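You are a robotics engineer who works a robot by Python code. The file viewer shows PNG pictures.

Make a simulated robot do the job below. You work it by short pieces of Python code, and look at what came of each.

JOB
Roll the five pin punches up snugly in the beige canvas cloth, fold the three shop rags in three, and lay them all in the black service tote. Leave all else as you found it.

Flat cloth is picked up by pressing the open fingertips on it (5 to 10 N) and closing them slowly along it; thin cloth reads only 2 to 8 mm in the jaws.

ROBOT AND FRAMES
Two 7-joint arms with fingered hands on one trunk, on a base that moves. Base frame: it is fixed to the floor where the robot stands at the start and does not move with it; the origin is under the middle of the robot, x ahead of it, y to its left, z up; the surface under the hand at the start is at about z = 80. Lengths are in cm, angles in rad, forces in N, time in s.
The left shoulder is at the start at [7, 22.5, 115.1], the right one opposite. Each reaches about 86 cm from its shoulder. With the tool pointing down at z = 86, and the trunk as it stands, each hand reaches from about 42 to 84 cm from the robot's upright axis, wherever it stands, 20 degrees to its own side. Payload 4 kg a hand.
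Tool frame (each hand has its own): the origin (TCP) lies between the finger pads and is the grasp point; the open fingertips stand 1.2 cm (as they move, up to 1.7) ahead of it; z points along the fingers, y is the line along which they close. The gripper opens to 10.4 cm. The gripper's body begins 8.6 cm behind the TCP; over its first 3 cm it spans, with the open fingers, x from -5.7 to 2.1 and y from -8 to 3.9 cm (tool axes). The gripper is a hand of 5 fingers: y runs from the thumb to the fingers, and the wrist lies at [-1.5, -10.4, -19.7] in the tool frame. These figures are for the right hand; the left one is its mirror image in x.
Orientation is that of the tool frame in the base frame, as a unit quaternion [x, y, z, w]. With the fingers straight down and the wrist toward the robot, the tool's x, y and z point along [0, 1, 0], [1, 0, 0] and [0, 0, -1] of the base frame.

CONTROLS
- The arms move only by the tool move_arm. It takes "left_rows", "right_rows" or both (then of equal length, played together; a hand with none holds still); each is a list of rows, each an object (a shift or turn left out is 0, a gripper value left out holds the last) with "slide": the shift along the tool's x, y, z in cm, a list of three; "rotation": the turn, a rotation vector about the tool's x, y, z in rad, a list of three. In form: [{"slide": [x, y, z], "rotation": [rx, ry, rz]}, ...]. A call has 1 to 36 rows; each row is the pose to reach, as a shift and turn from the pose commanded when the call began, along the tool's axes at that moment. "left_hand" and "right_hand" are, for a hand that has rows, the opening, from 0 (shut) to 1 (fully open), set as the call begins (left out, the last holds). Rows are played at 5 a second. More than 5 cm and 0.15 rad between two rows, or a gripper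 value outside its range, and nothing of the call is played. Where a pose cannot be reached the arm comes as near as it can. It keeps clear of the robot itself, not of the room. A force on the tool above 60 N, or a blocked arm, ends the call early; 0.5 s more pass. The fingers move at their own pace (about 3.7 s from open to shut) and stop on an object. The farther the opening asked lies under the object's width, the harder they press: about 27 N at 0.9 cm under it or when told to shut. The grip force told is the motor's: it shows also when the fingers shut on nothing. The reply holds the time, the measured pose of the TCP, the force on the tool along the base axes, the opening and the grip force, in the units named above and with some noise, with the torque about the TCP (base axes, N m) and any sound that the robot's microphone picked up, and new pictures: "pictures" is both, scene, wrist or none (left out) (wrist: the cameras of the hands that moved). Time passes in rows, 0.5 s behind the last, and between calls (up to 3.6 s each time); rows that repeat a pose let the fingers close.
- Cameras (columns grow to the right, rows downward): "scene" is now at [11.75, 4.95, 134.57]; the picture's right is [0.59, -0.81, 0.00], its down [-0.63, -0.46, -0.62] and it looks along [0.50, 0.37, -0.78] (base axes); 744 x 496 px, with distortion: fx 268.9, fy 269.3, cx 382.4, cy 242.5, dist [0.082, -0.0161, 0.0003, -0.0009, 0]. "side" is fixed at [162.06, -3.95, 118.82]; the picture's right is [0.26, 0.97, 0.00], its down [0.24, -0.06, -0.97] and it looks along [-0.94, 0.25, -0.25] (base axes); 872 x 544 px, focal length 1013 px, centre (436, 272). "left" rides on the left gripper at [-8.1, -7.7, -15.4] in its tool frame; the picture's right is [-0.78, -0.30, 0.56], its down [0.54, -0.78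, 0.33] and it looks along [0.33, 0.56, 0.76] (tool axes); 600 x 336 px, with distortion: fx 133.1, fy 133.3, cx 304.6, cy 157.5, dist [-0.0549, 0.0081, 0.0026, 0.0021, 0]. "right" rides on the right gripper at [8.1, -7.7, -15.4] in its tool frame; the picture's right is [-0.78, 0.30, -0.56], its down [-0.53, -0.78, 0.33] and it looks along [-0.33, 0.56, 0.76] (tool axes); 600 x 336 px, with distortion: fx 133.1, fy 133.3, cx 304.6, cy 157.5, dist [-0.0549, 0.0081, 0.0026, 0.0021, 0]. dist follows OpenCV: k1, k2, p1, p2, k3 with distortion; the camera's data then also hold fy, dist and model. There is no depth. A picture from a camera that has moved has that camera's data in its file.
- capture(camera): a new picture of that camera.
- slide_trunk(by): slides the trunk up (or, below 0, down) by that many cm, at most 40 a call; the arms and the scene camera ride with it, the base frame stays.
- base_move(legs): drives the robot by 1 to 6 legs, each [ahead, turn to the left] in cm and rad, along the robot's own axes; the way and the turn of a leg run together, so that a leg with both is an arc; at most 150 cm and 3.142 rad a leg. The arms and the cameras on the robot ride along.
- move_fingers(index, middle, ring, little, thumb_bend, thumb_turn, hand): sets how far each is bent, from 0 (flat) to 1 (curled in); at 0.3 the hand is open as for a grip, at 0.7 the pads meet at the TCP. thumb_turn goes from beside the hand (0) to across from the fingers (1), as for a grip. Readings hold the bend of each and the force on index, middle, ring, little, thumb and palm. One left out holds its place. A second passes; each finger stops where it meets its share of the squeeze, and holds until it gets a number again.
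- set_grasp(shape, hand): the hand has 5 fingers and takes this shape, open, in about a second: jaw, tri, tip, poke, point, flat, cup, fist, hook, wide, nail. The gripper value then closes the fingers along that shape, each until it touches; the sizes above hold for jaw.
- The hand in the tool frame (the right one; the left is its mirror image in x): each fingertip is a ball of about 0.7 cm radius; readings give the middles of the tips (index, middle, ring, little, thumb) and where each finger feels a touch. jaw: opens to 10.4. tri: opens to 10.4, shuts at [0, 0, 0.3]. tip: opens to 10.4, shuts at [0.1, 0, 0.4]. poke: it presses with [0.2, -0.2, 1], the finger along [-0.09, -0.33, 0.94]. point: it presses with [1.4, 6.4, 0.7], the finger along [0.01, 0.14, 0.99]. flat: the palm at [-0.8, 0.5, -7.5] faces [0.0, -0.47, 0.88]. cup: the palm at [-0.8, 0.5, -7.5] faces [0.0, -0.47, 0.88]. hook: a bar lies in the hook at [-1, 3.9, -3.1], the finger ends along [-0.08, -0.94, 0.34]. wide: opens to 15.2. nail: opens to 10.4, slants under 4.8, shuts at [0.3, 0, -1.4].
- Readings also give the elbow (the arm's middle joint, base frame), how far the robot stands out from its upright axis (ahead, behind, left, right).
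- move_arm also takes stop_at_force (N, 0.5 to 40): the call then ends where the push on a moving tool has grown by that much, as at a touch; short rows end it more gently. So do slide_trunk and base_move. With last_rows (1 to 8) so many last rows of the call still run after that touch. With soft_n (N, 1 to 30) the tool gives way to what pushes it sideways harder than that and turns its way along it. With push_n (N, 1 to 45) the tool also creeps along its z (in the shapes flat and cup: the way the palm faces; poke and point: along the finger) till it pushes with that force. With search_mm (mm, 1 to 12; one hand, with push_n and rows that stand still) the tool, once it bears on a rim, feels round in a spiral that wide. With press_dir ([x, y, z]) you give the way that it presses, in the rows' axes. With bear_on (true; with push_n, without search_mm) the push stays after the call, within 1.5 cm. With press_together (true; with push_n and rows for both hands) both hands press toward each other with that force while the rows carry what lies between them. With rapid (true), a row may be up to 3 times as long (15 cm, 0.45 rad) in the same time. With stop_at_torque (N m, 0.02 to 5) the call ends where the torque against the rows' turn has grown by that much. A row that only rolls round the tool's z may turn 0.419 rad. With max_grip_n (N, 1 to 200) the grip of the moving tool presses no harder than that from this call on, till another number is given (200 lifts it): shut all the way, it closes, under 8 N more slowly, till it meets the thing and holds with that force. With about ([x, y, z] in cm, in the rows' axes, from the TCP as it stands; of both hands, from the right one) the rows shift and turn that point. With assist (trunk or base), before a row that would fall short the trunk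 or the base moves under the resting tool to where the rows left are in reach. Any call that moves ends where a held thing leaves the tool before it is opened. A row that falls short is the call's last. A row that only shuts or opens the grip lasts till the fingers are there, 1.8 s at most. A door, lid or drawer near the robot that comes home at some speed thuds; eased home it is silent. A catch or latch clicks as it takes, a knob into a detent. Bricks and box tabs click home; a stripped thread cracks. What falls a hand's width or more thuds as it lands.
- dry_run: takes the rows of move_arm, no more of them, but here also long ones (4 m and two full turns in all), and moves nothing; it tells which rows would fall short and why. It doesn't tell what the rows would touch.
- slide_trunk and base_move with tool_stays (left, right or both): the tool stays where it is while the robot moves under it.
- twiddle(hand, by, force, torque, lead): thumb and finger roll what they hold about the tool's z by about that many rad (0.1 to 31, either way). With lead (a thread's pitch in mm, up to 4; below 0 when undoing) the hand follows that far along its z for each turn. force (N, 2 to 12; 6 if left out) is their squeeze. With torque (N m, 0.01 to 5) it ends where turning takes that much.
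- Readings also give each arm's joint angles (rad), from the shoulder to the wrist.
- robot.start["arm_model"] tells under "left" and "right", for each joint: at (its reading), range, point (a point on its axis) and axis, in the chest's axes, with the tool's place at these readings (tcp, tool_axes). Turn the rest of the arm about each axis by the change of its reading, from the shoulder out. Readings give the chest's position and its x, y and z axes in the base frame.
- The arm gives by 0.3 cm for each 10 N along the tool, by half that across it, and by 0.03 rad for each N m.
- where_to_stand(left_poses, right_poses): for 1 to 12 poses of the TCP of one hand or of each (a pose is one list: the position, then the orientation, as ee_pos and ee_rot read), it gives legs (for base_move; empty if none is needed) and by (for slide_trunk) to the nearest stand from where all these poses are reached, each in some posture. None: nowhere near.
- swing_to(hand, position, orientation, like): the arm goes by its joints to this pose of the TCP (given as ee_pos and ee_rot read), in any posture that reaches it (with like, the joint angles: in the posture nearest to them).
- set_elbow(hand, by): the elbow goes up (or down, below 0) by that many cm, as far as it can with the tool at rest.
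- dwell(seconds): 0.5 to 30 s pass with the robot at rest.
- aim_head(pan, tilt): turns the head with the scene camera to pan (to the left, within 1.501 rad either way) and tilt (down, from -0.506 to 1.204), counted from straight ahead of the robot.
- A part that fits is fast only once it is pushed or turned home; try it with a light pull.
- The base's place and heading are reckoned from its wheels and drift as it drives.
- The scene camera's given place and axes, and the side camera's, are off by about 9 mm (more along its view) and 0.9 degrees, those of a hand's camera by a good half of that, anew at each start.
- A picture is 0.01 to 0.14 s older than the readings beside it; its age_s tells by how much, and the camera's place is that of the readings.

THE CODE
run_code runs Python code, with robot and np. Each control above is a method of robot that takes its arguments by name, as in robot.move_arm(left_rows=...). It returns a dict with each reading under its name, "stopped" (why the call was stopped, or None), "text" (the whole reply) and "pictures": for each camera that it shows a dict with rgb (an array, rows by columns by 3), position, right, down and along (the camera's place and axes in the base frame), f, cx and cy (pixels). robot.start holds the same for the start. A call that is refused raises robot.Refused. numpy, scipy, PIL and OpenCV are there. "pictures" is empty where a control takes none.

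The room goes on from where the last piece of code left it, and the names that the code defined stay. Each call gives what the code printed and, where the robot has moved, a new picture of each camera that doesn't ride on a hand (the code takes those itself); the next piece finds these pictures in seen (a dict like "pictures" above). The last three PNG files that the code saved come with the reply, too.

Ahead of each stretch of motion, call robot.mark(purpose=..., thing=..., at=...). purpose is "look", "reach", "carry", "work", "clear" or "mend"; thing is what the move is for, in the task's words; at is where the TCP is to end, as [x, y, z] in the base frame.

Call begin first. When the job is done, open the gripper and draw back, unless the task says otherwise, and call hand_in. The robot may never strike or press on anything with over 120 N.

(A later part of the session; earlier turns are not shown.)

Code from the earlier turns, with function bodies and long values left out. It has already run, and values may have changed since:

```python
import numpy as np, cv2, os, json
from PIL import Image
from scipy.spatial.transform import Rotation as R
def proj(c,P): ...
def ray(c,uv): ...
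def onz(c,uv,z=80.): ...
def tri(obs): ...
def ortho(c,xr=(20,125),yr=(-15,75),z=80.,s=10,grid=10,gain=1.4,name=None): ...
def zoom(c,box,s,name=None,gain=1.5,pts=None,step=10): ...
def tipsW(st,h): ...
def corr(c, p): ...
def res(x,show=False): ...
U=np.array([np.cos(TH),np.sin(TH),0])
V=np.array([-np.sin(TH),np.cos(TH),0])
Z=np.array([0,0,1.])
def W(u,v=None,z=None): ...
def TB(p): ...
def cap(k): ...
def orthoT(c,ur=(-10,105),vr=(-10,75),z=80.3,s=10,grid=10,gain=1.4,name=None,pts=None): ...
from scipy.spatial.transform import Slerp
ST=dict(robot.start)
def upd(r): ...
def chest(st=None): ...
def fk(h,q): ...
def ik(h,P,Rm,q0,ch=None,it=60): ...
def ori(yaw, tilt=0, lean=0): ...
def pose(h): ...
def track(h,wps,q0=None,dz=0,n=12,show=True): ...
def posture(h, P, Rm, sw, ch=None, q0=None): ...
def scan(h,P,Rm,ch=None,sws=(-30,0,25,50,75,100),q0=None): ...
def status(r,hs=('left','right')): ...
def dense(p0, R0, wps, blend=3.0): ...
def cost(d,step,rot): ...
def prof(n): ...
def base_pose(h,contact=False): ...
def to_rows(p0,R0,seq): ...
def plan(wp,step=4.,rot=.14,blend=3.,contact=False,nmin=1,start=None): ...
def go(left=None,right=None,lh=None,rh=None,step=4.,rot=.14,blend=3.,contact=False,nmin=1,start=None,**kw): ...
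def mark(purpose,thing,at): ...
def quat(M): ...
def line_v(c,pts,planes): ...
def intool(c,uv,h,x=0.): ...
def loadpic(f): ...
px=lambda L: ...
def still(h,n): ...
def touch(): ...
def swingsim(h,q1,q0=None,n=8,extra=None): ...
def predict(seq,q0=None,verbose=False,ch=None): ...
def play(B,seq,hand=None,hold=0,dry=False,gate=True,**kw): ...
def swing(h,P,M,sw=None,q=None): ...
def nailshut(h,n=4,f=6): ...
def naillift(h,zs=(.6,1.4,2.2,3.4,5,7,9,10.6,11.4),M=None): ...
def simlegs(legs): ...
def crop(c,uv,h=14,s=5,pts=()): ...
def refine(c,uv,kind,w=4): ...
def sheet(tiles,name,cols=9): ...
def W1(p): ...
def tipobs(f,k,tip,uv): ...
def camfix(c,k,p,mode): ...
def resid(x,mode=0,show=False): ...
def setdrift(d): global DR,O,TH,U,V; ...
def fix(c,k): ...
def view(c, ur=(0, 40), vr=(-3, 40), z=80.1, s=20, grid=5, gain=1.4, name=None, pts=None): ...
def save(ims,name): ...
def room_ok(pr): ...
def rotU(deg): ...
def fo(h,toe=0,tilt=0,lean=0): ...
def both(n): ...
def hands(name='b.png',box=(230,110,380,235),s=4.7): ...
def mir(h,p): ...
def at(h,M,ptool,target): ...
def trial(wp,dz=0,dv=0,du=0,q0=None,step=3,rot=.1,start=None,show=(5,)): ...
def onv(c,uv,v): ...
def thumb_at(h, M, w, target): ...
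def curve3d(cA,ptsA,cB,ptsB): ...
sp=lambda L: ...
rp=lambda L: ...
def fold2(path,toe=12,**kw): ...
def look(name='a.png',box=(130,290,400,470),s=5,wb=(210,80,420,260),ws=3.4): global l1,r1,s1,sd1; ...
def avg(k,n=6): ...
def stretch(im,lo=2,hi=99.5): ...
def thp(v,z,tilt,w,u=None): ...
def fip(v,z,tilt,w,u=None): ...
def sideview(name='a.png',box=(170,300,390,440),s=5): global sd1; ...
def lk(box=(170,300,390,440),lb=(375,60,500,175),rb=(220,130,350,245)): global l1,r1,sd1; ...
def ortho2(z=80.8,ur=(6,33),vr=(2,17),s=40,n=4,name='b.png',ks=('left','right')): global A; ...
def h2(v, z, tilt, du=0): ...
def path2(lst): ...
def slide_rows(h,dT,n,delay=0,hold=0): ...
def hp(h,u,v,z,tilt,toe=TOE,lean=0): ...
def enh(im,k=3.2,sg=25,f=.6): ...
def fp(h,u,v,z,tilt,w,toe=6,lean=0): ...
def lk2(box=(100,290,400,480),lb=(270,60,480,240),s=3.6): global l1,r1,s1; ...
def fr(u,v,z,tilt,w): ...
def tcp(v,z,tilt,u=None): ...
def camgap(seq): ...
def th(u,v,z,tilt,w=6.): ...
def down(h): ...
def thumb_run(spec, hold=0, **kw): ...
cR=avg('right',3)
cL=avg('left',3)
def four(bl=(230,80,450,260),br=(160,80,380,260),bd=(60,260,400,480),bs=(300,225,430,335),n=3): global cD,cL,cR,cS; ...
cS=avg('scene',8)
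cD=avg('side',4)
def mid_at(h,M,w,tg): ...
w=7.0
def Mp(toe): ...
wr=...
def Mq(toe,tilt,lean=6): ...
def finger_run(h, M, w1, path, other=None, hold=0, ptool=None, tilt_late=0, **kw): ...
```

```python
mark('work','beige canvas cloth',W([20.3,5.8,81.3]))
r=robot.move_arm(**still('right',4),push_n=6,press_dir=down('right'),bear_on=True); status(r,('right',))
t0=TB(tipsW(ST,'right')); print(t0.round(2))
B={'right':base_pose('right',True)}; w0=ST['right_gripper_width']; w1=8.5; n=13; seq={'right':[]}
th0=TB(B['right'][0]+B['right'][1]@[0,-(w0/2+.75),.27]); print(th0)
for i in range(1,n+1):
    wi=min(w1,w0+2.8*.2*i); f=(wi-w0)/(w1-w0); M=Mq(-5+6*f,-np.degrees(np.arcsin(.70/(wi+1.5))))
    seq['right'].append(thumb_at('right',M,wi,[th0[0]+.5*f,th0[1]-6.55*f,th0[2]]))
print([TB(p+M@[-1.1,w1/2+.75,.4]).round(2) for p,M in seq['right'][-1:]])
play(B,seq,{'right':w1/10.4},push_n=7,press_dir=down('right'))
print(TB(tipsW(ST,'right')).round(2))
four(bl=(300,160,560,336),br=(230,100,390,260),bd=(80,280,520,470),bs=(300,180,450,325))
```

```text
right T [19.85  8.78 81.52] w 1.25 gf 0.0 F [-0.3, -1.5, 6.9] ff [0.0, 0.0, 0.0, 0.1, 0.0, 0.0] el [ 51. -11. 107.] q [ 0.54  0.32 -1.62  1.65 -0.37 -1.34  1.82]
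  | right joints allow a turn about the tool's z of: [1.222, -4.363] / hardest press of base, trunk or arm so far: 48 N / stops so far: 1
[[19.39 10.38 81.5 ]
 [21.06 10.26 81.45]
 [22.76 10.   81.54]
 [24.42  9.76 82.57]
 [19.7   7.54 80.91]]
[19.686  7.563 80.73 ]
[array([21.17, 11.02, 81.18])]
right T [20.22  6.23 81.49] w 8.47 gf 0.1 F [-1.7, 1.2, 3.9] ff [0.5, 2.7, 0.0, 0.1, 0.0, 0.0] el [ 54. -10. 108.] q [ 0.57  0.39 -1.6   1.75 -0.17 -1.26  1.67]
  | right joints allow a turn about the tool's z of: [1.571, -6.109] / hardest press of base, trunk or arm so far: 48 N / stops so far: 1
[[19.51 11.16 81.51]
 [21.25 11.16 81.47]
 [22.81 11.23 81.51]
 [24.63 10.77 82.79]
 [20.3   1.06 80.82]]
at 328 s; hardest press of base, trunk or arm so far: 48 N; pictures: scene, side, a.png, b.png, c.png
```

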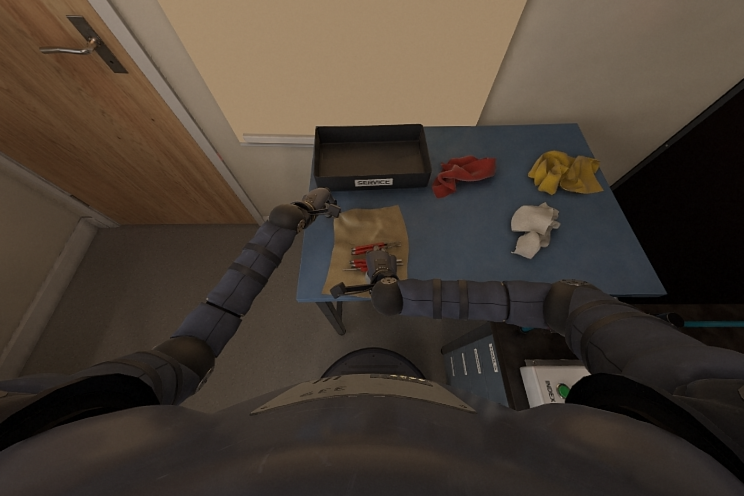

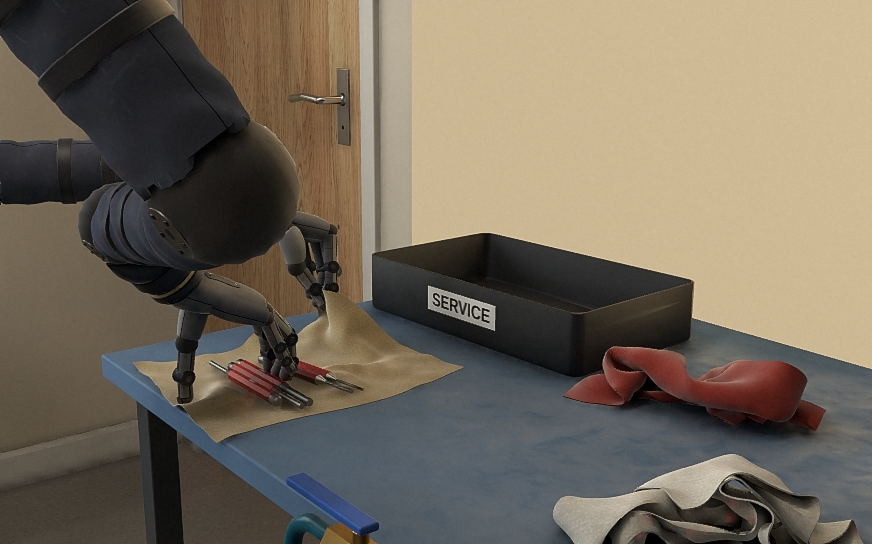

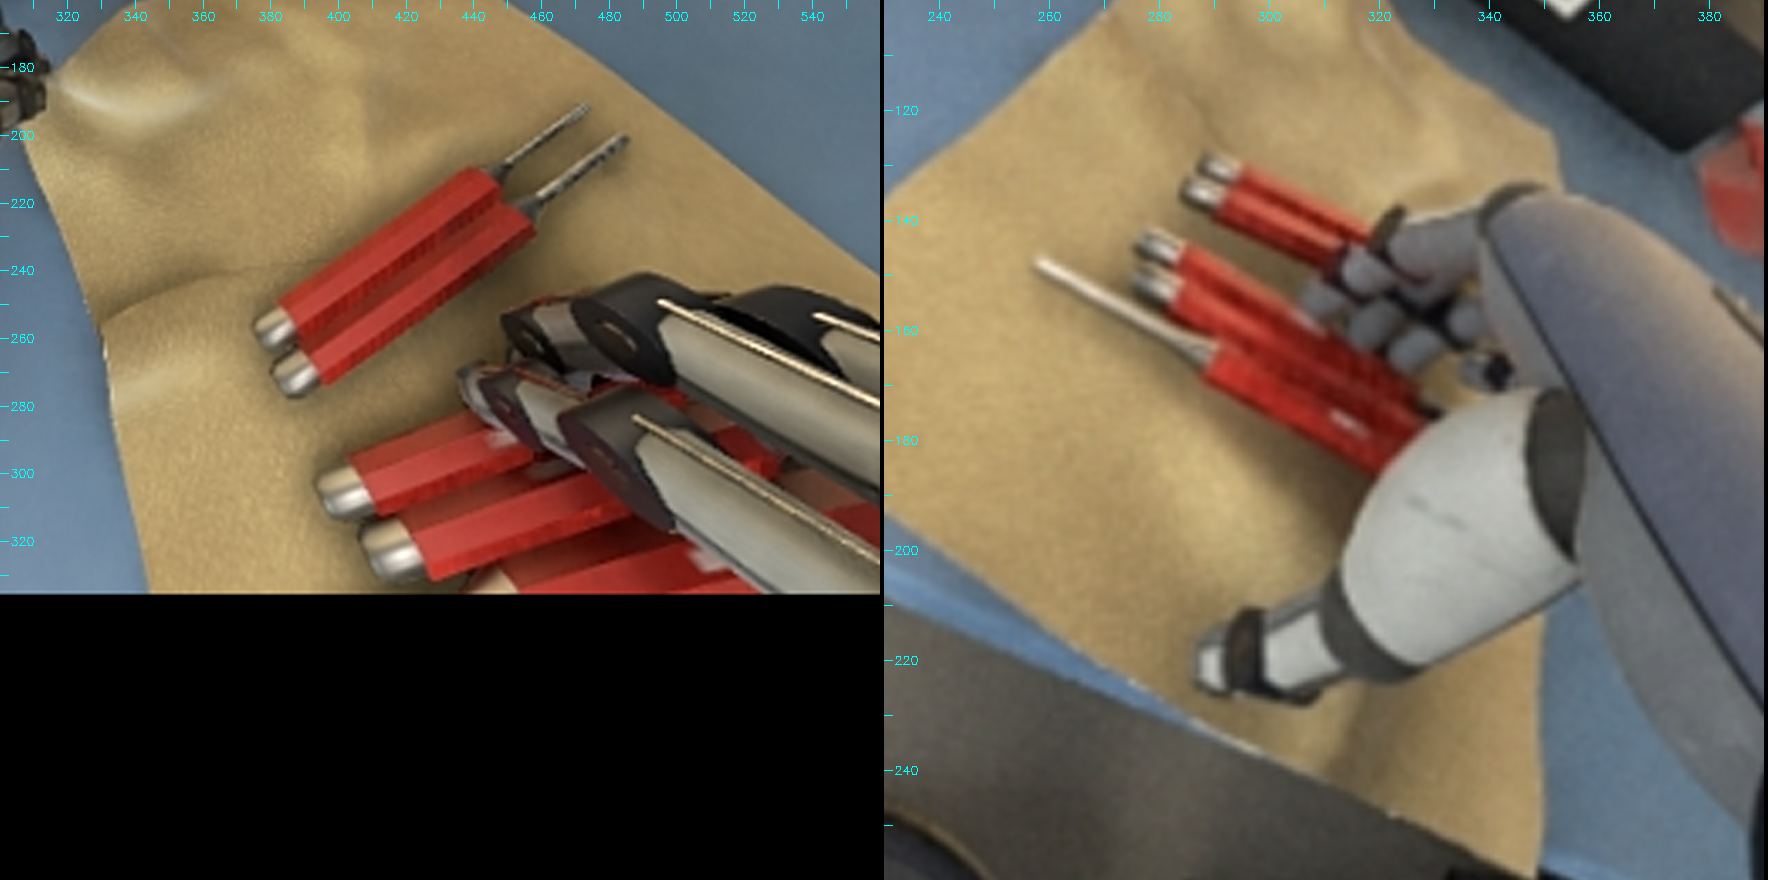

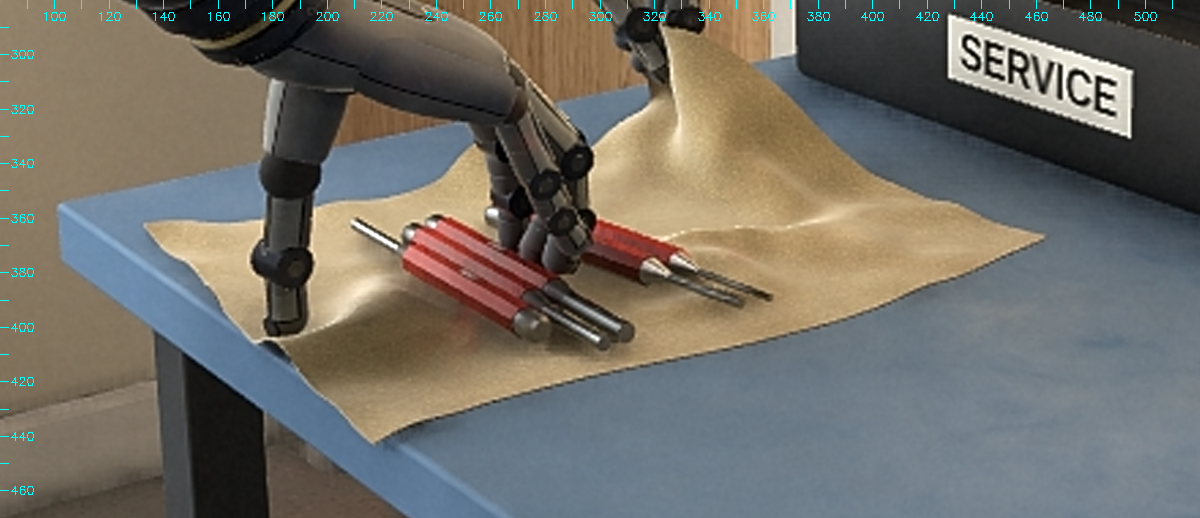

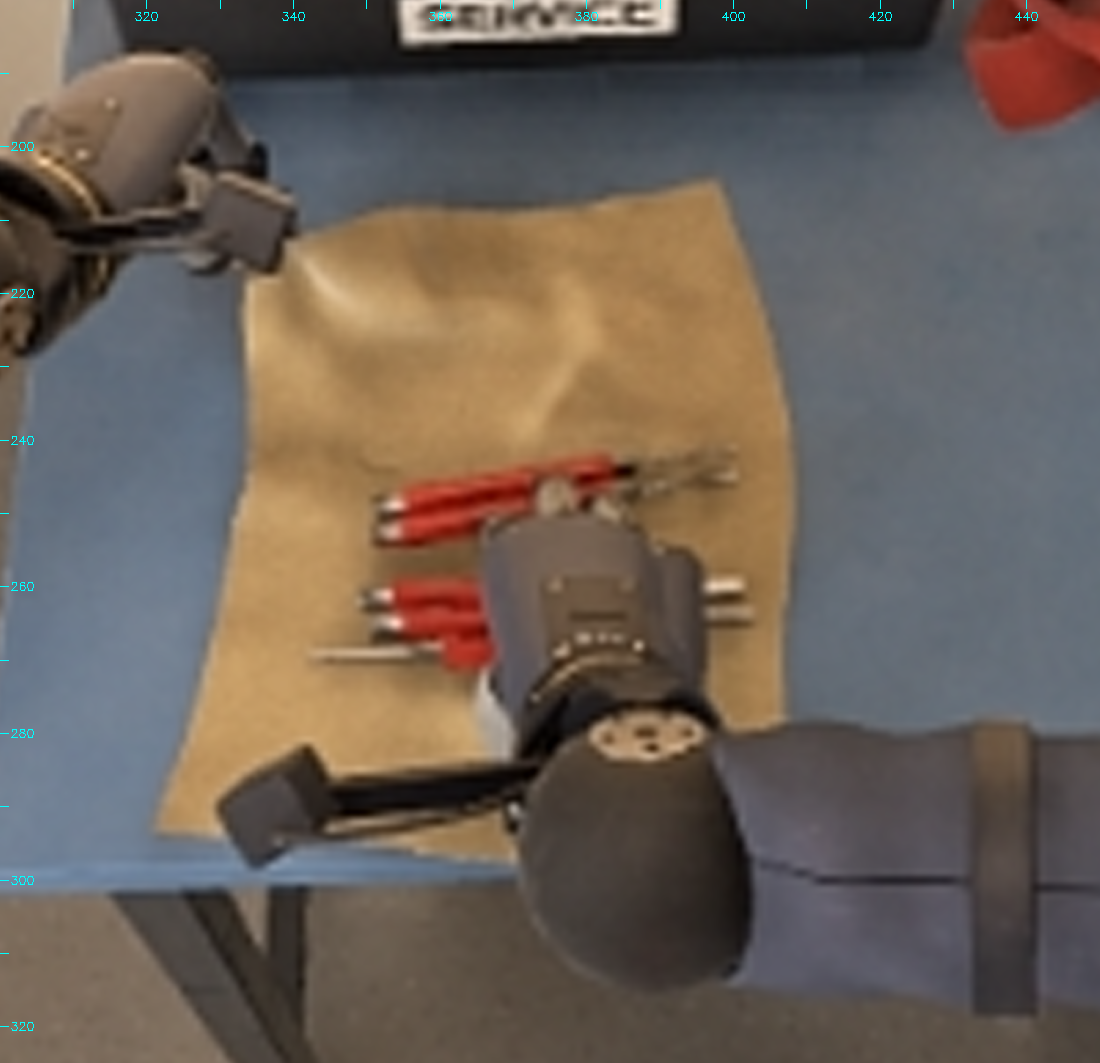

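```python
print('tips D',TB(onz(cD,[(276,399),(301,405.5),(309.5,401.5),(352,390.5),(362.5,389)],80.65)).round(2))
print('left ends R',TB(onz(cR,[(257.3,147),(275,149.5),(276,143),(284,134),(287.5,128.5)],80.65)).round(2))
print('#5 handle R',TB(onz(cR,[(289,164.5),(314,177.5)],80.9)).round(2), 'scene',TB(onz(cS,[(342.5,269.5),(360.5,269)],80.7)).round(2))
print('NR',TB(onz(cD,[(216.5,442.5)],80.1))[0].round(2),'NL',TB(tri([(cS,(321.3,293.3)),(cD,(132.5,362))])[0]).round(2),'FR',TB(tri([(cS,(397.7,204.7)),(cD,(464,367))])[0]).round(2))
print('near edge R',TB(onz(cR,[(232,194),(260,216),(285,231),(300,237.5),(325,249.5)],80.15)).round(2))
view(cS,(2,38),(-3,35),80.5,28,5,1.7,'a.png');
```

```text
tips D [[26.03  8.28 80.65]
 [29.1   9.38 80.65]
 [28.7  10.61 80.65]
 [28.75 15.7  80.65]
 [29.06 16.8  80.65]]
left ends R [[12.27  7.95 80.65]
 [14.6   9.13 80.65]
 [14.24 10.3  80.65]
 [14.63 12.83 80.65]
 [14.68 14.4  80.65]]
#5 handle R [[17.45  7.88 80.9 ]
 [21.98  8.08 80.9 ]] scene [[12.07  8.03 80.7 ]
 [17.17  8.09 80.7 ]]
NR [31.01 -0.79 80.1 ] NL [ 6.67  1.14 80.77] FR [29.06 30.62 80.09]
near edge R [[12.81  1.   80.15]
 [16.84  0.09 80.15]
 [20.42 -0.34 80.15]
 [22.62 -0.38 80.15]
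 [26.69 -0.6  80.15]]
at 328 s; hardest press of base, trunk or arm so far: 48 N; pictures: a.png
```

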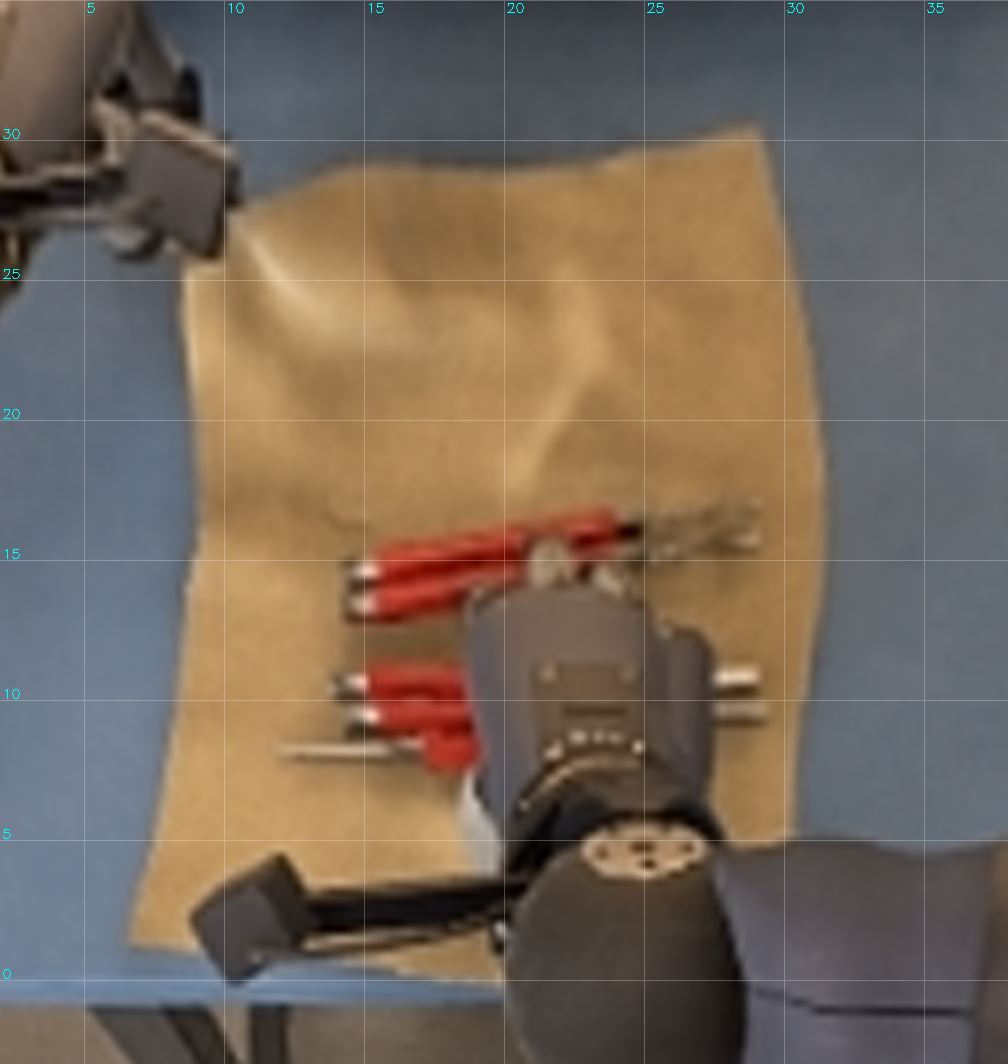

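```python
mark('mend','pin punches',W([20,3.8,81.3]))
finger_run('right',Mq(1,-3.3),3.7,[(.4,21.2,11.3,82.5),(1.3,20.8,7.0,82.4),(1.7,20.7,6.3,81.7),(2.0,20.7,6.35,81.15)],contact=True)
print(TB(tipsW(ST,'right')).round(2))
four(bl=(300,160,560,336),br=(230,100,390,260),bd=(80,280,520,470),bs=(300,180,450,325))
```

```text
right T [19.65  3.5  81.42] w 3.57 gf 0.1 F [-0.9, -1.1, 1.5] ff [0.1, 0.9, 0.0, 0.0, 0.1, 0.1] el [ 54. -11. 107.] q [ 0.54  0.38 -1.62  1.79 -0.19 -1.31  1.67]
  | right joints allow a turn about the tool's z of: [1.396, -4.189] / hardest press of base, trunk or arm so far: 48 N / stops so far: 1
[[18.89  6.16 81.29]
 [20.64  6.01 81.11]
 [22.3   6.14 81.15]
 [23.98  6.27 82.29]
 [19.76  0.94 81.02]]
at 330 s; hardest press of base, trunk or arm so far: 48 N; pictures: scene, side, a.png, b.png, c.png
```

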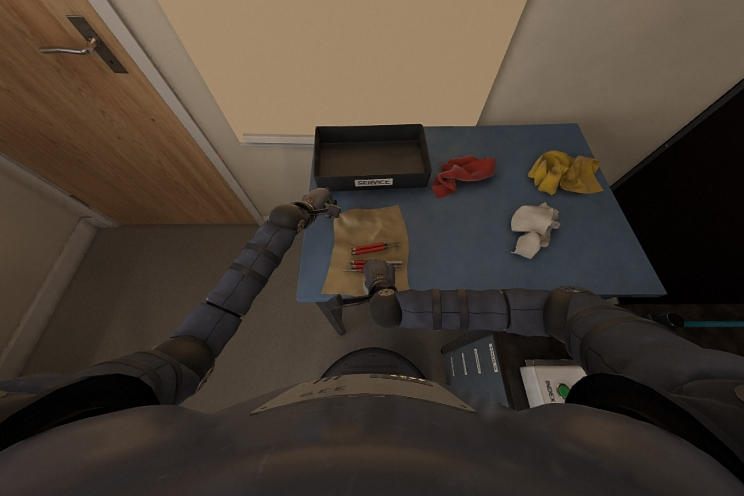

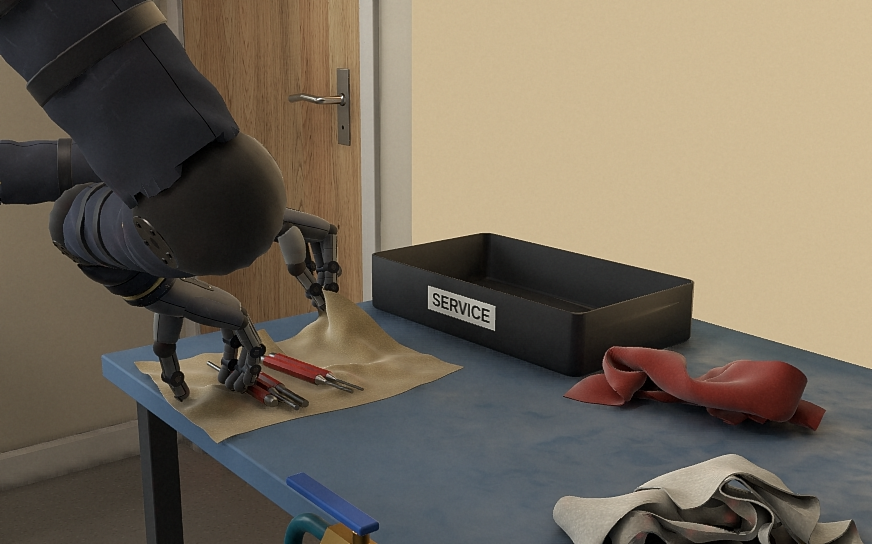

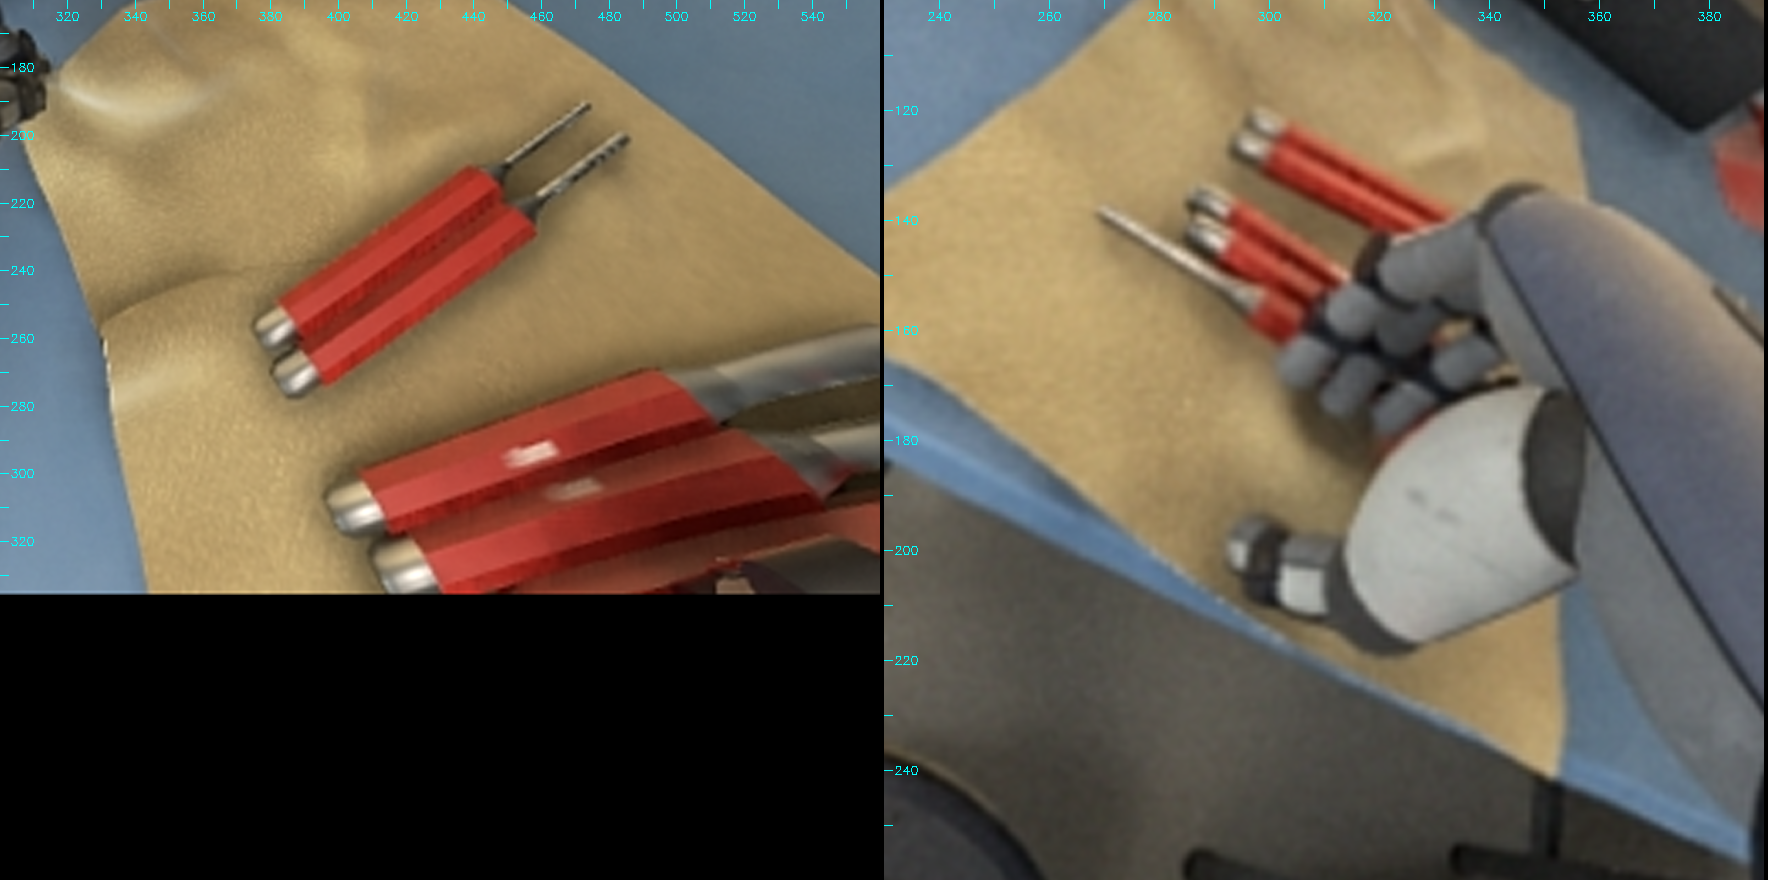

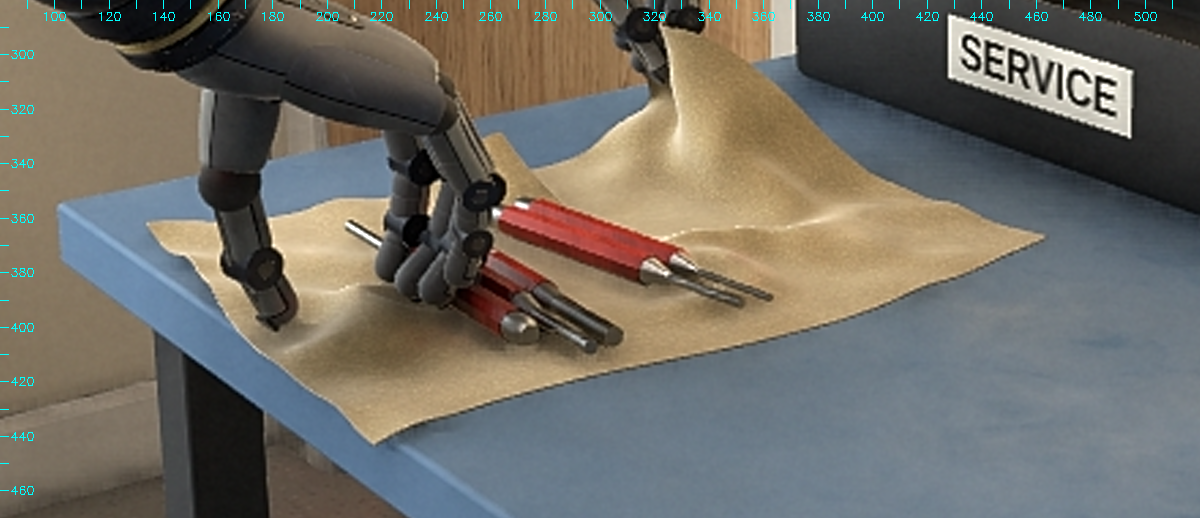

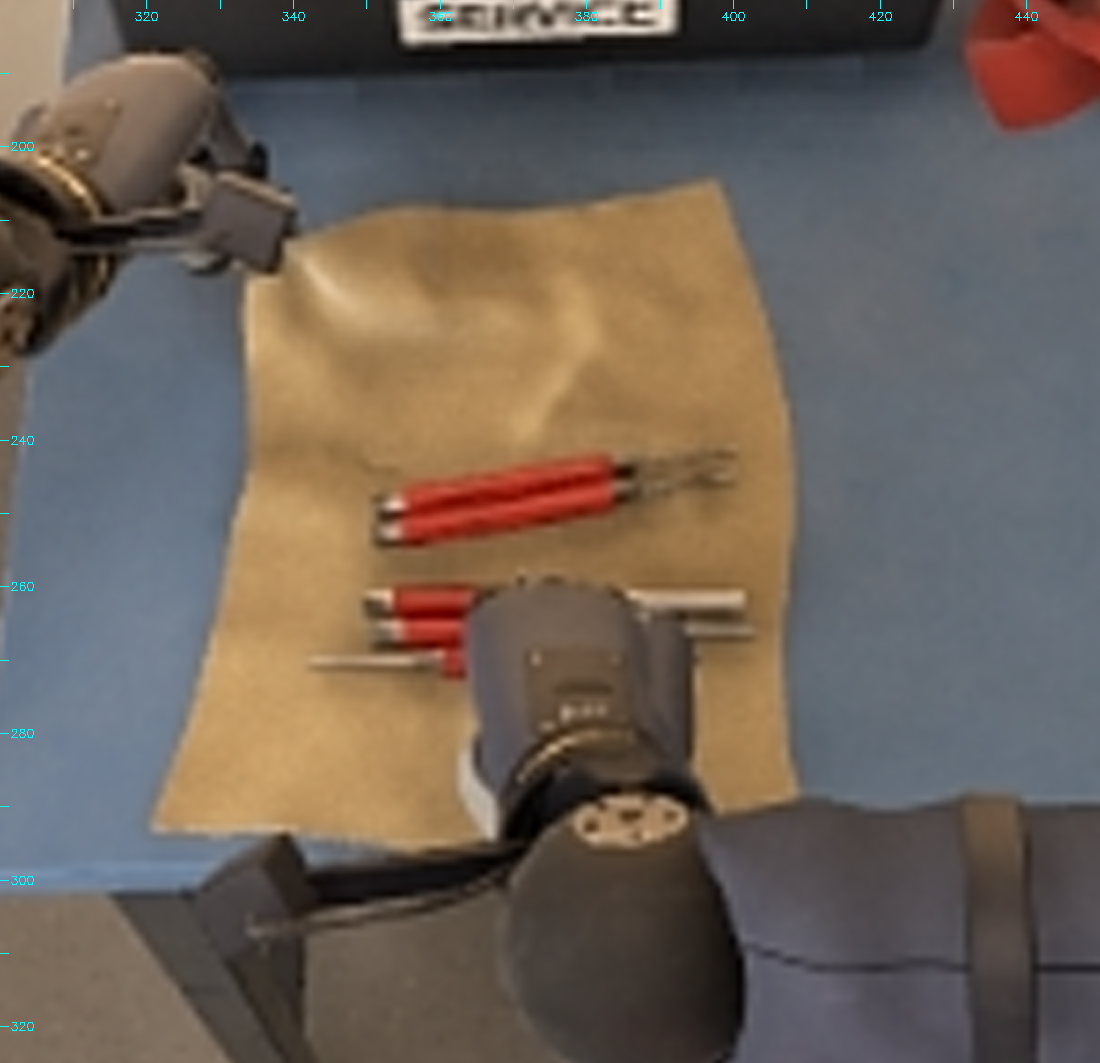

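```python
B={'right':base_pose('right'),'left':base_pose('left')}; w0=ST['right_gripper_width']; w1=10.3; seq={'right':[]}
th0=TB(B['right'][0]+B['right'][1]@[0,-(w0/2+.75),.27]); print(th0)
n1=int(np.ceil((w1-w0)/.56))
for i in range(1,n1+1):
    wi=min(w1,w0+2.8*.2*i); M=Mq(1,-np.degrees(np.arcsin(.42/(wi+1.5))))
    seq['right'].append(thumb_at('right',M,wi,[th0[0],th0[1],80.67]))
f0=TB(seq['right'][-1][0]+M@[-1.1,w1/2+.75,.4]); print(f0)
for tl,dv,z in((0,0,80.95),(2,.4,81.),(3,1.,81.),(3,1.5,81.)):
    seq['right'].append(mid_at('right',Mq(1,tl),w1,[f0[0],f0[1]+dv,z]))
n=len(seq['right']); seq['left']=plan({'left':[hp('left',9.0,28.3,83,-8,0,20)]},nmin=n)[1]['left']
mark('work','pin punches',seq['right'][-1][0])
play(B,seq,{'right':w1/10.4})
print(TB(tipsW(ST,'right')).round(2))
four(bl=(300,160,560,336),br=(230,100,390,260),bd=(80,280,520,470),bs=(300,180,450,325))
```

```text
[19.654  0.979 81.019]
[20.573 12.794 80.844]
right T [19.64  8.39 81.82] w 9.89 gf 0.0 F [0.3, -3.1, 1.0] ff [0.0, 1.1, 0.0, 0.1, 0.1, 0.0] el [ 53.  -8. 109.] q [ 0.64  0.36 -1.54  1.69  0.06 -1.21  1.55]
left T [ 9.06 28.29 82.94] w 0.0 gf 22.0 F [-0.4, -2.4, 1.9] ff [0.0, 0.0, 0.0, 0.0, 0.0, 0.0] el [-10. -13. 104.] q [ 0.33  0.26 -0.46  1.27  0.38 -0.62  0.47]
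  | left joints allow a turn about the tool's z of: [0.349, -0.873] / right joints allow a turn about the tool's z of: [1.571, -4.189] / hardest press of base, trunk or arm so far: 48 N / stops so far: 1
[[18.94 14.19 81.28]
 [20.5  14.13 81.04]
 [22.21 14.29 81.23]
 [23.91 14.11 82.89]
 [19.72  2.55 81.92]]
at 334 s; hardest press of base, trunk or arm so far: 48 N; pictures: scene, side, a.png, b.png, c.png
```

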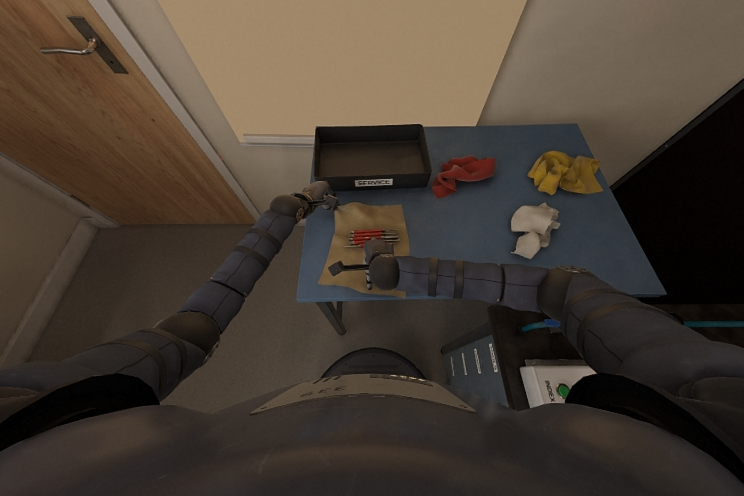

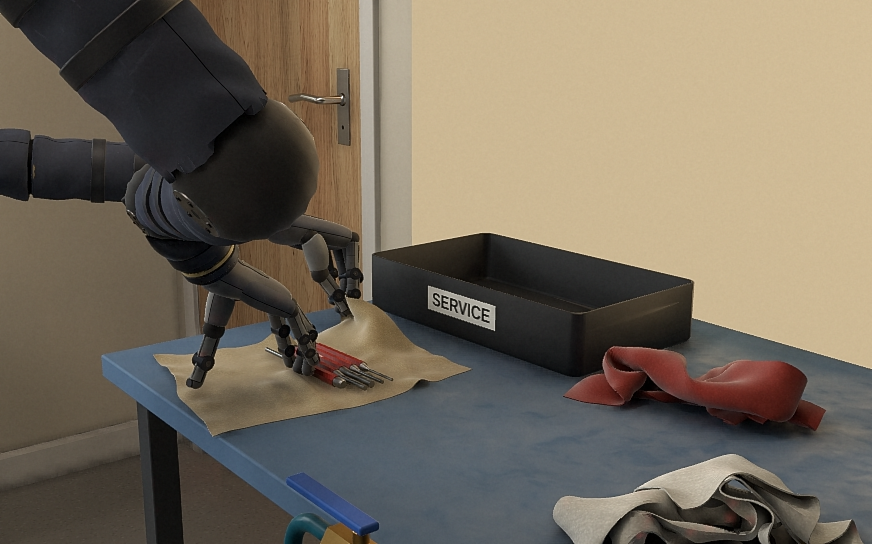

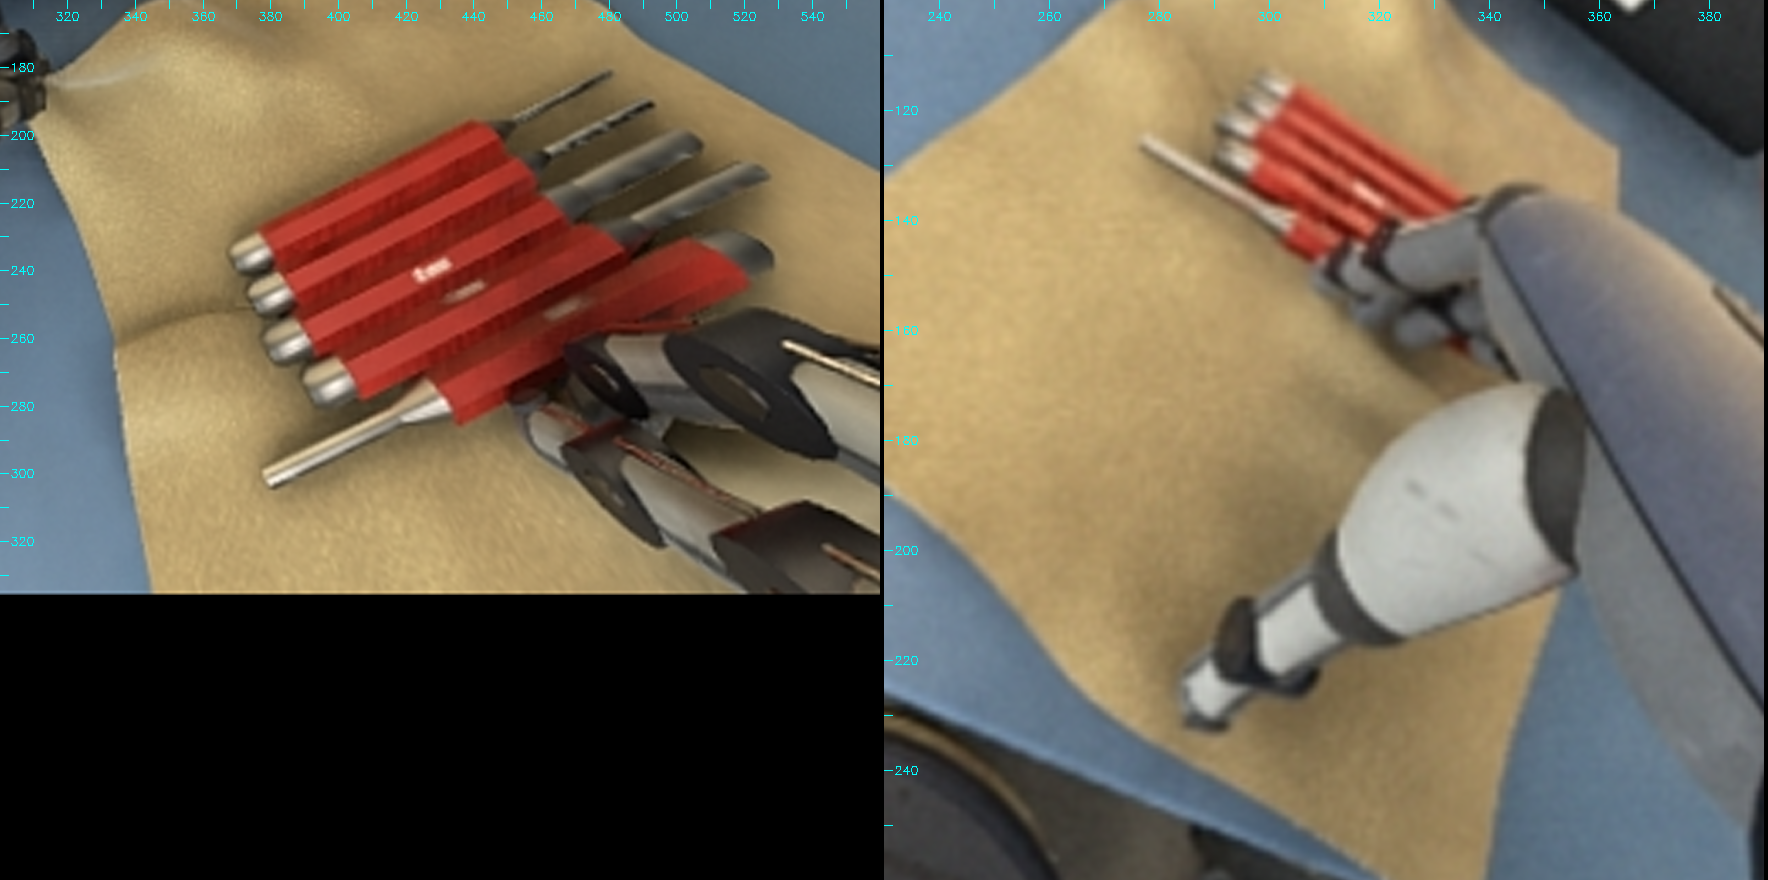

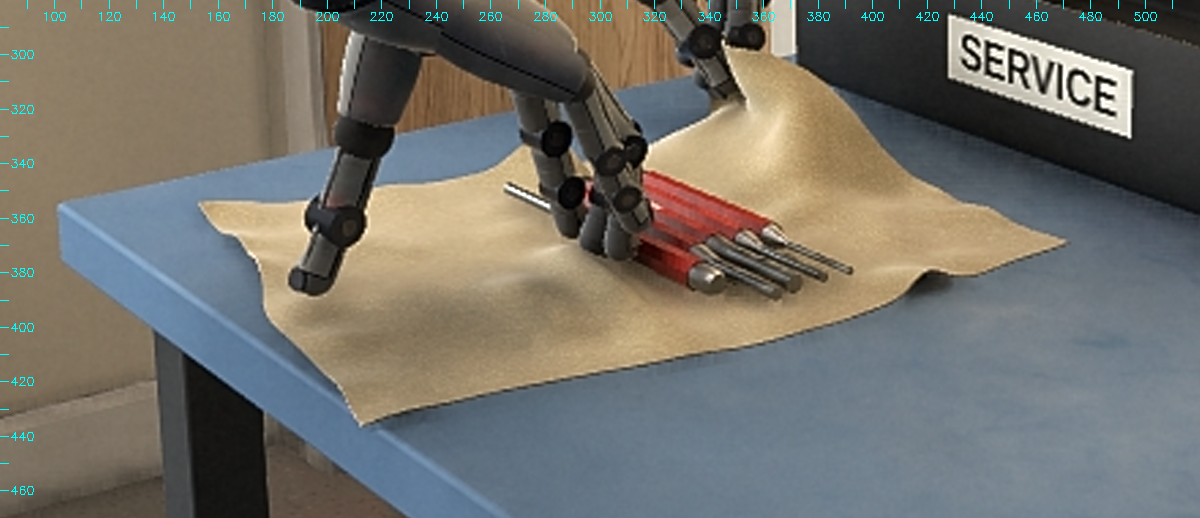

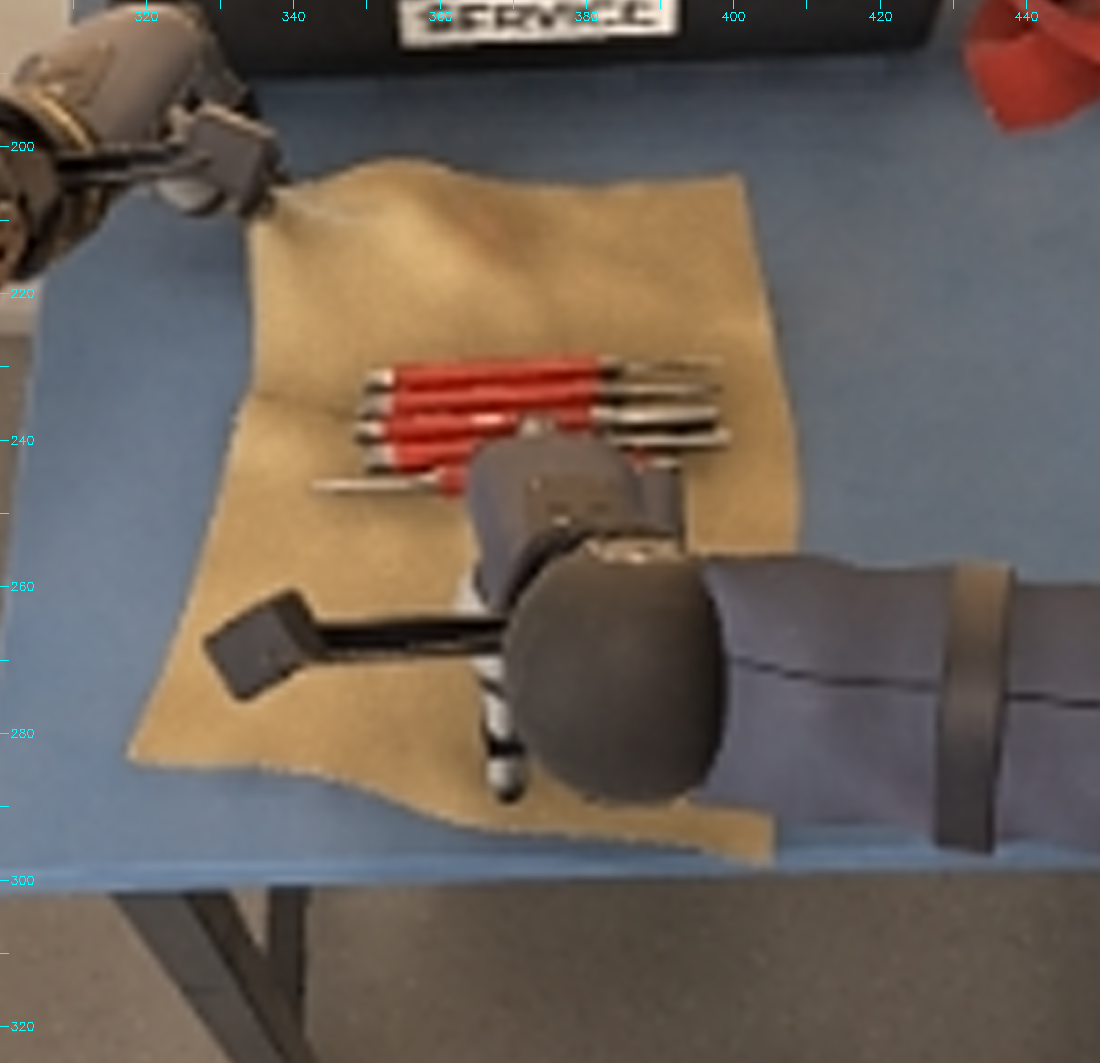

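```python
cS=avg('scene',8)
print('tips D',TB(onz(cD,[(344,383),(364.5,387.5),(371.5,384.5),(382,381),(392,379.3)],80.65)).round(2))
print('left ends L',TB(onz(cL,[(379,301),(390.5,275.5),(378,262.5),(373,248.5),(368,236)],80.65)).round(2))
print('right ends L',TB(onz(cL,[(528,235),(527,211),(507,202),(493,190.5),(480.5,181)],80.65)).round(2))
print('NR',TB(tri([(cS,(405.5,297.8)),(cD,(212.5,436.5))])[0]).round(2),'NL',TB(tri([(cS,(317.5,283)),(cD,(153,354))])[0]).round(2),'FR',TB(tri([(cS,(401,203.7)),(cD,(471.5,369))])[0]).round(2))
view(cS,(2,38),(-3,35),80.4,28,5,1.7,'a.png'); Image.fromarray(np.clip(cL['rgb']*1.3,0,255).astype(np.uint8)).resize((1500,840),Image.BICUBIC).save('b.png')
```

```text
tips D [[26.4  16.25 80.65]
 [28.82 17.21 80.65]
 [28.54 18.29 80.65]
 [28.36 19.77 80.65]
 [28.59 20.92 80.65]]
left ends L [[11.71 15.12 80.65]
 [13.78 16.45 80.65]
 [13.26 17.72 80.65]
 [13.47 18.98 80.65]
 [13.62 20.23 80.65]]
right ends L [[26.94 15.6  80.65]
 [29.07 17.07 80.65]
 [28.59 18.21 80.65]
 [28.74 19.56 80.65]
 [28.77 20.87 80.65]]
NR [29.55 -0.4  80.12] NL [ 5.36  4.1  80.74] FR [30.12 30.92 80.15]
at 334 s; hardest press of base, trunk or arm so far: 48 N; pictures: a.png, b.png
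```

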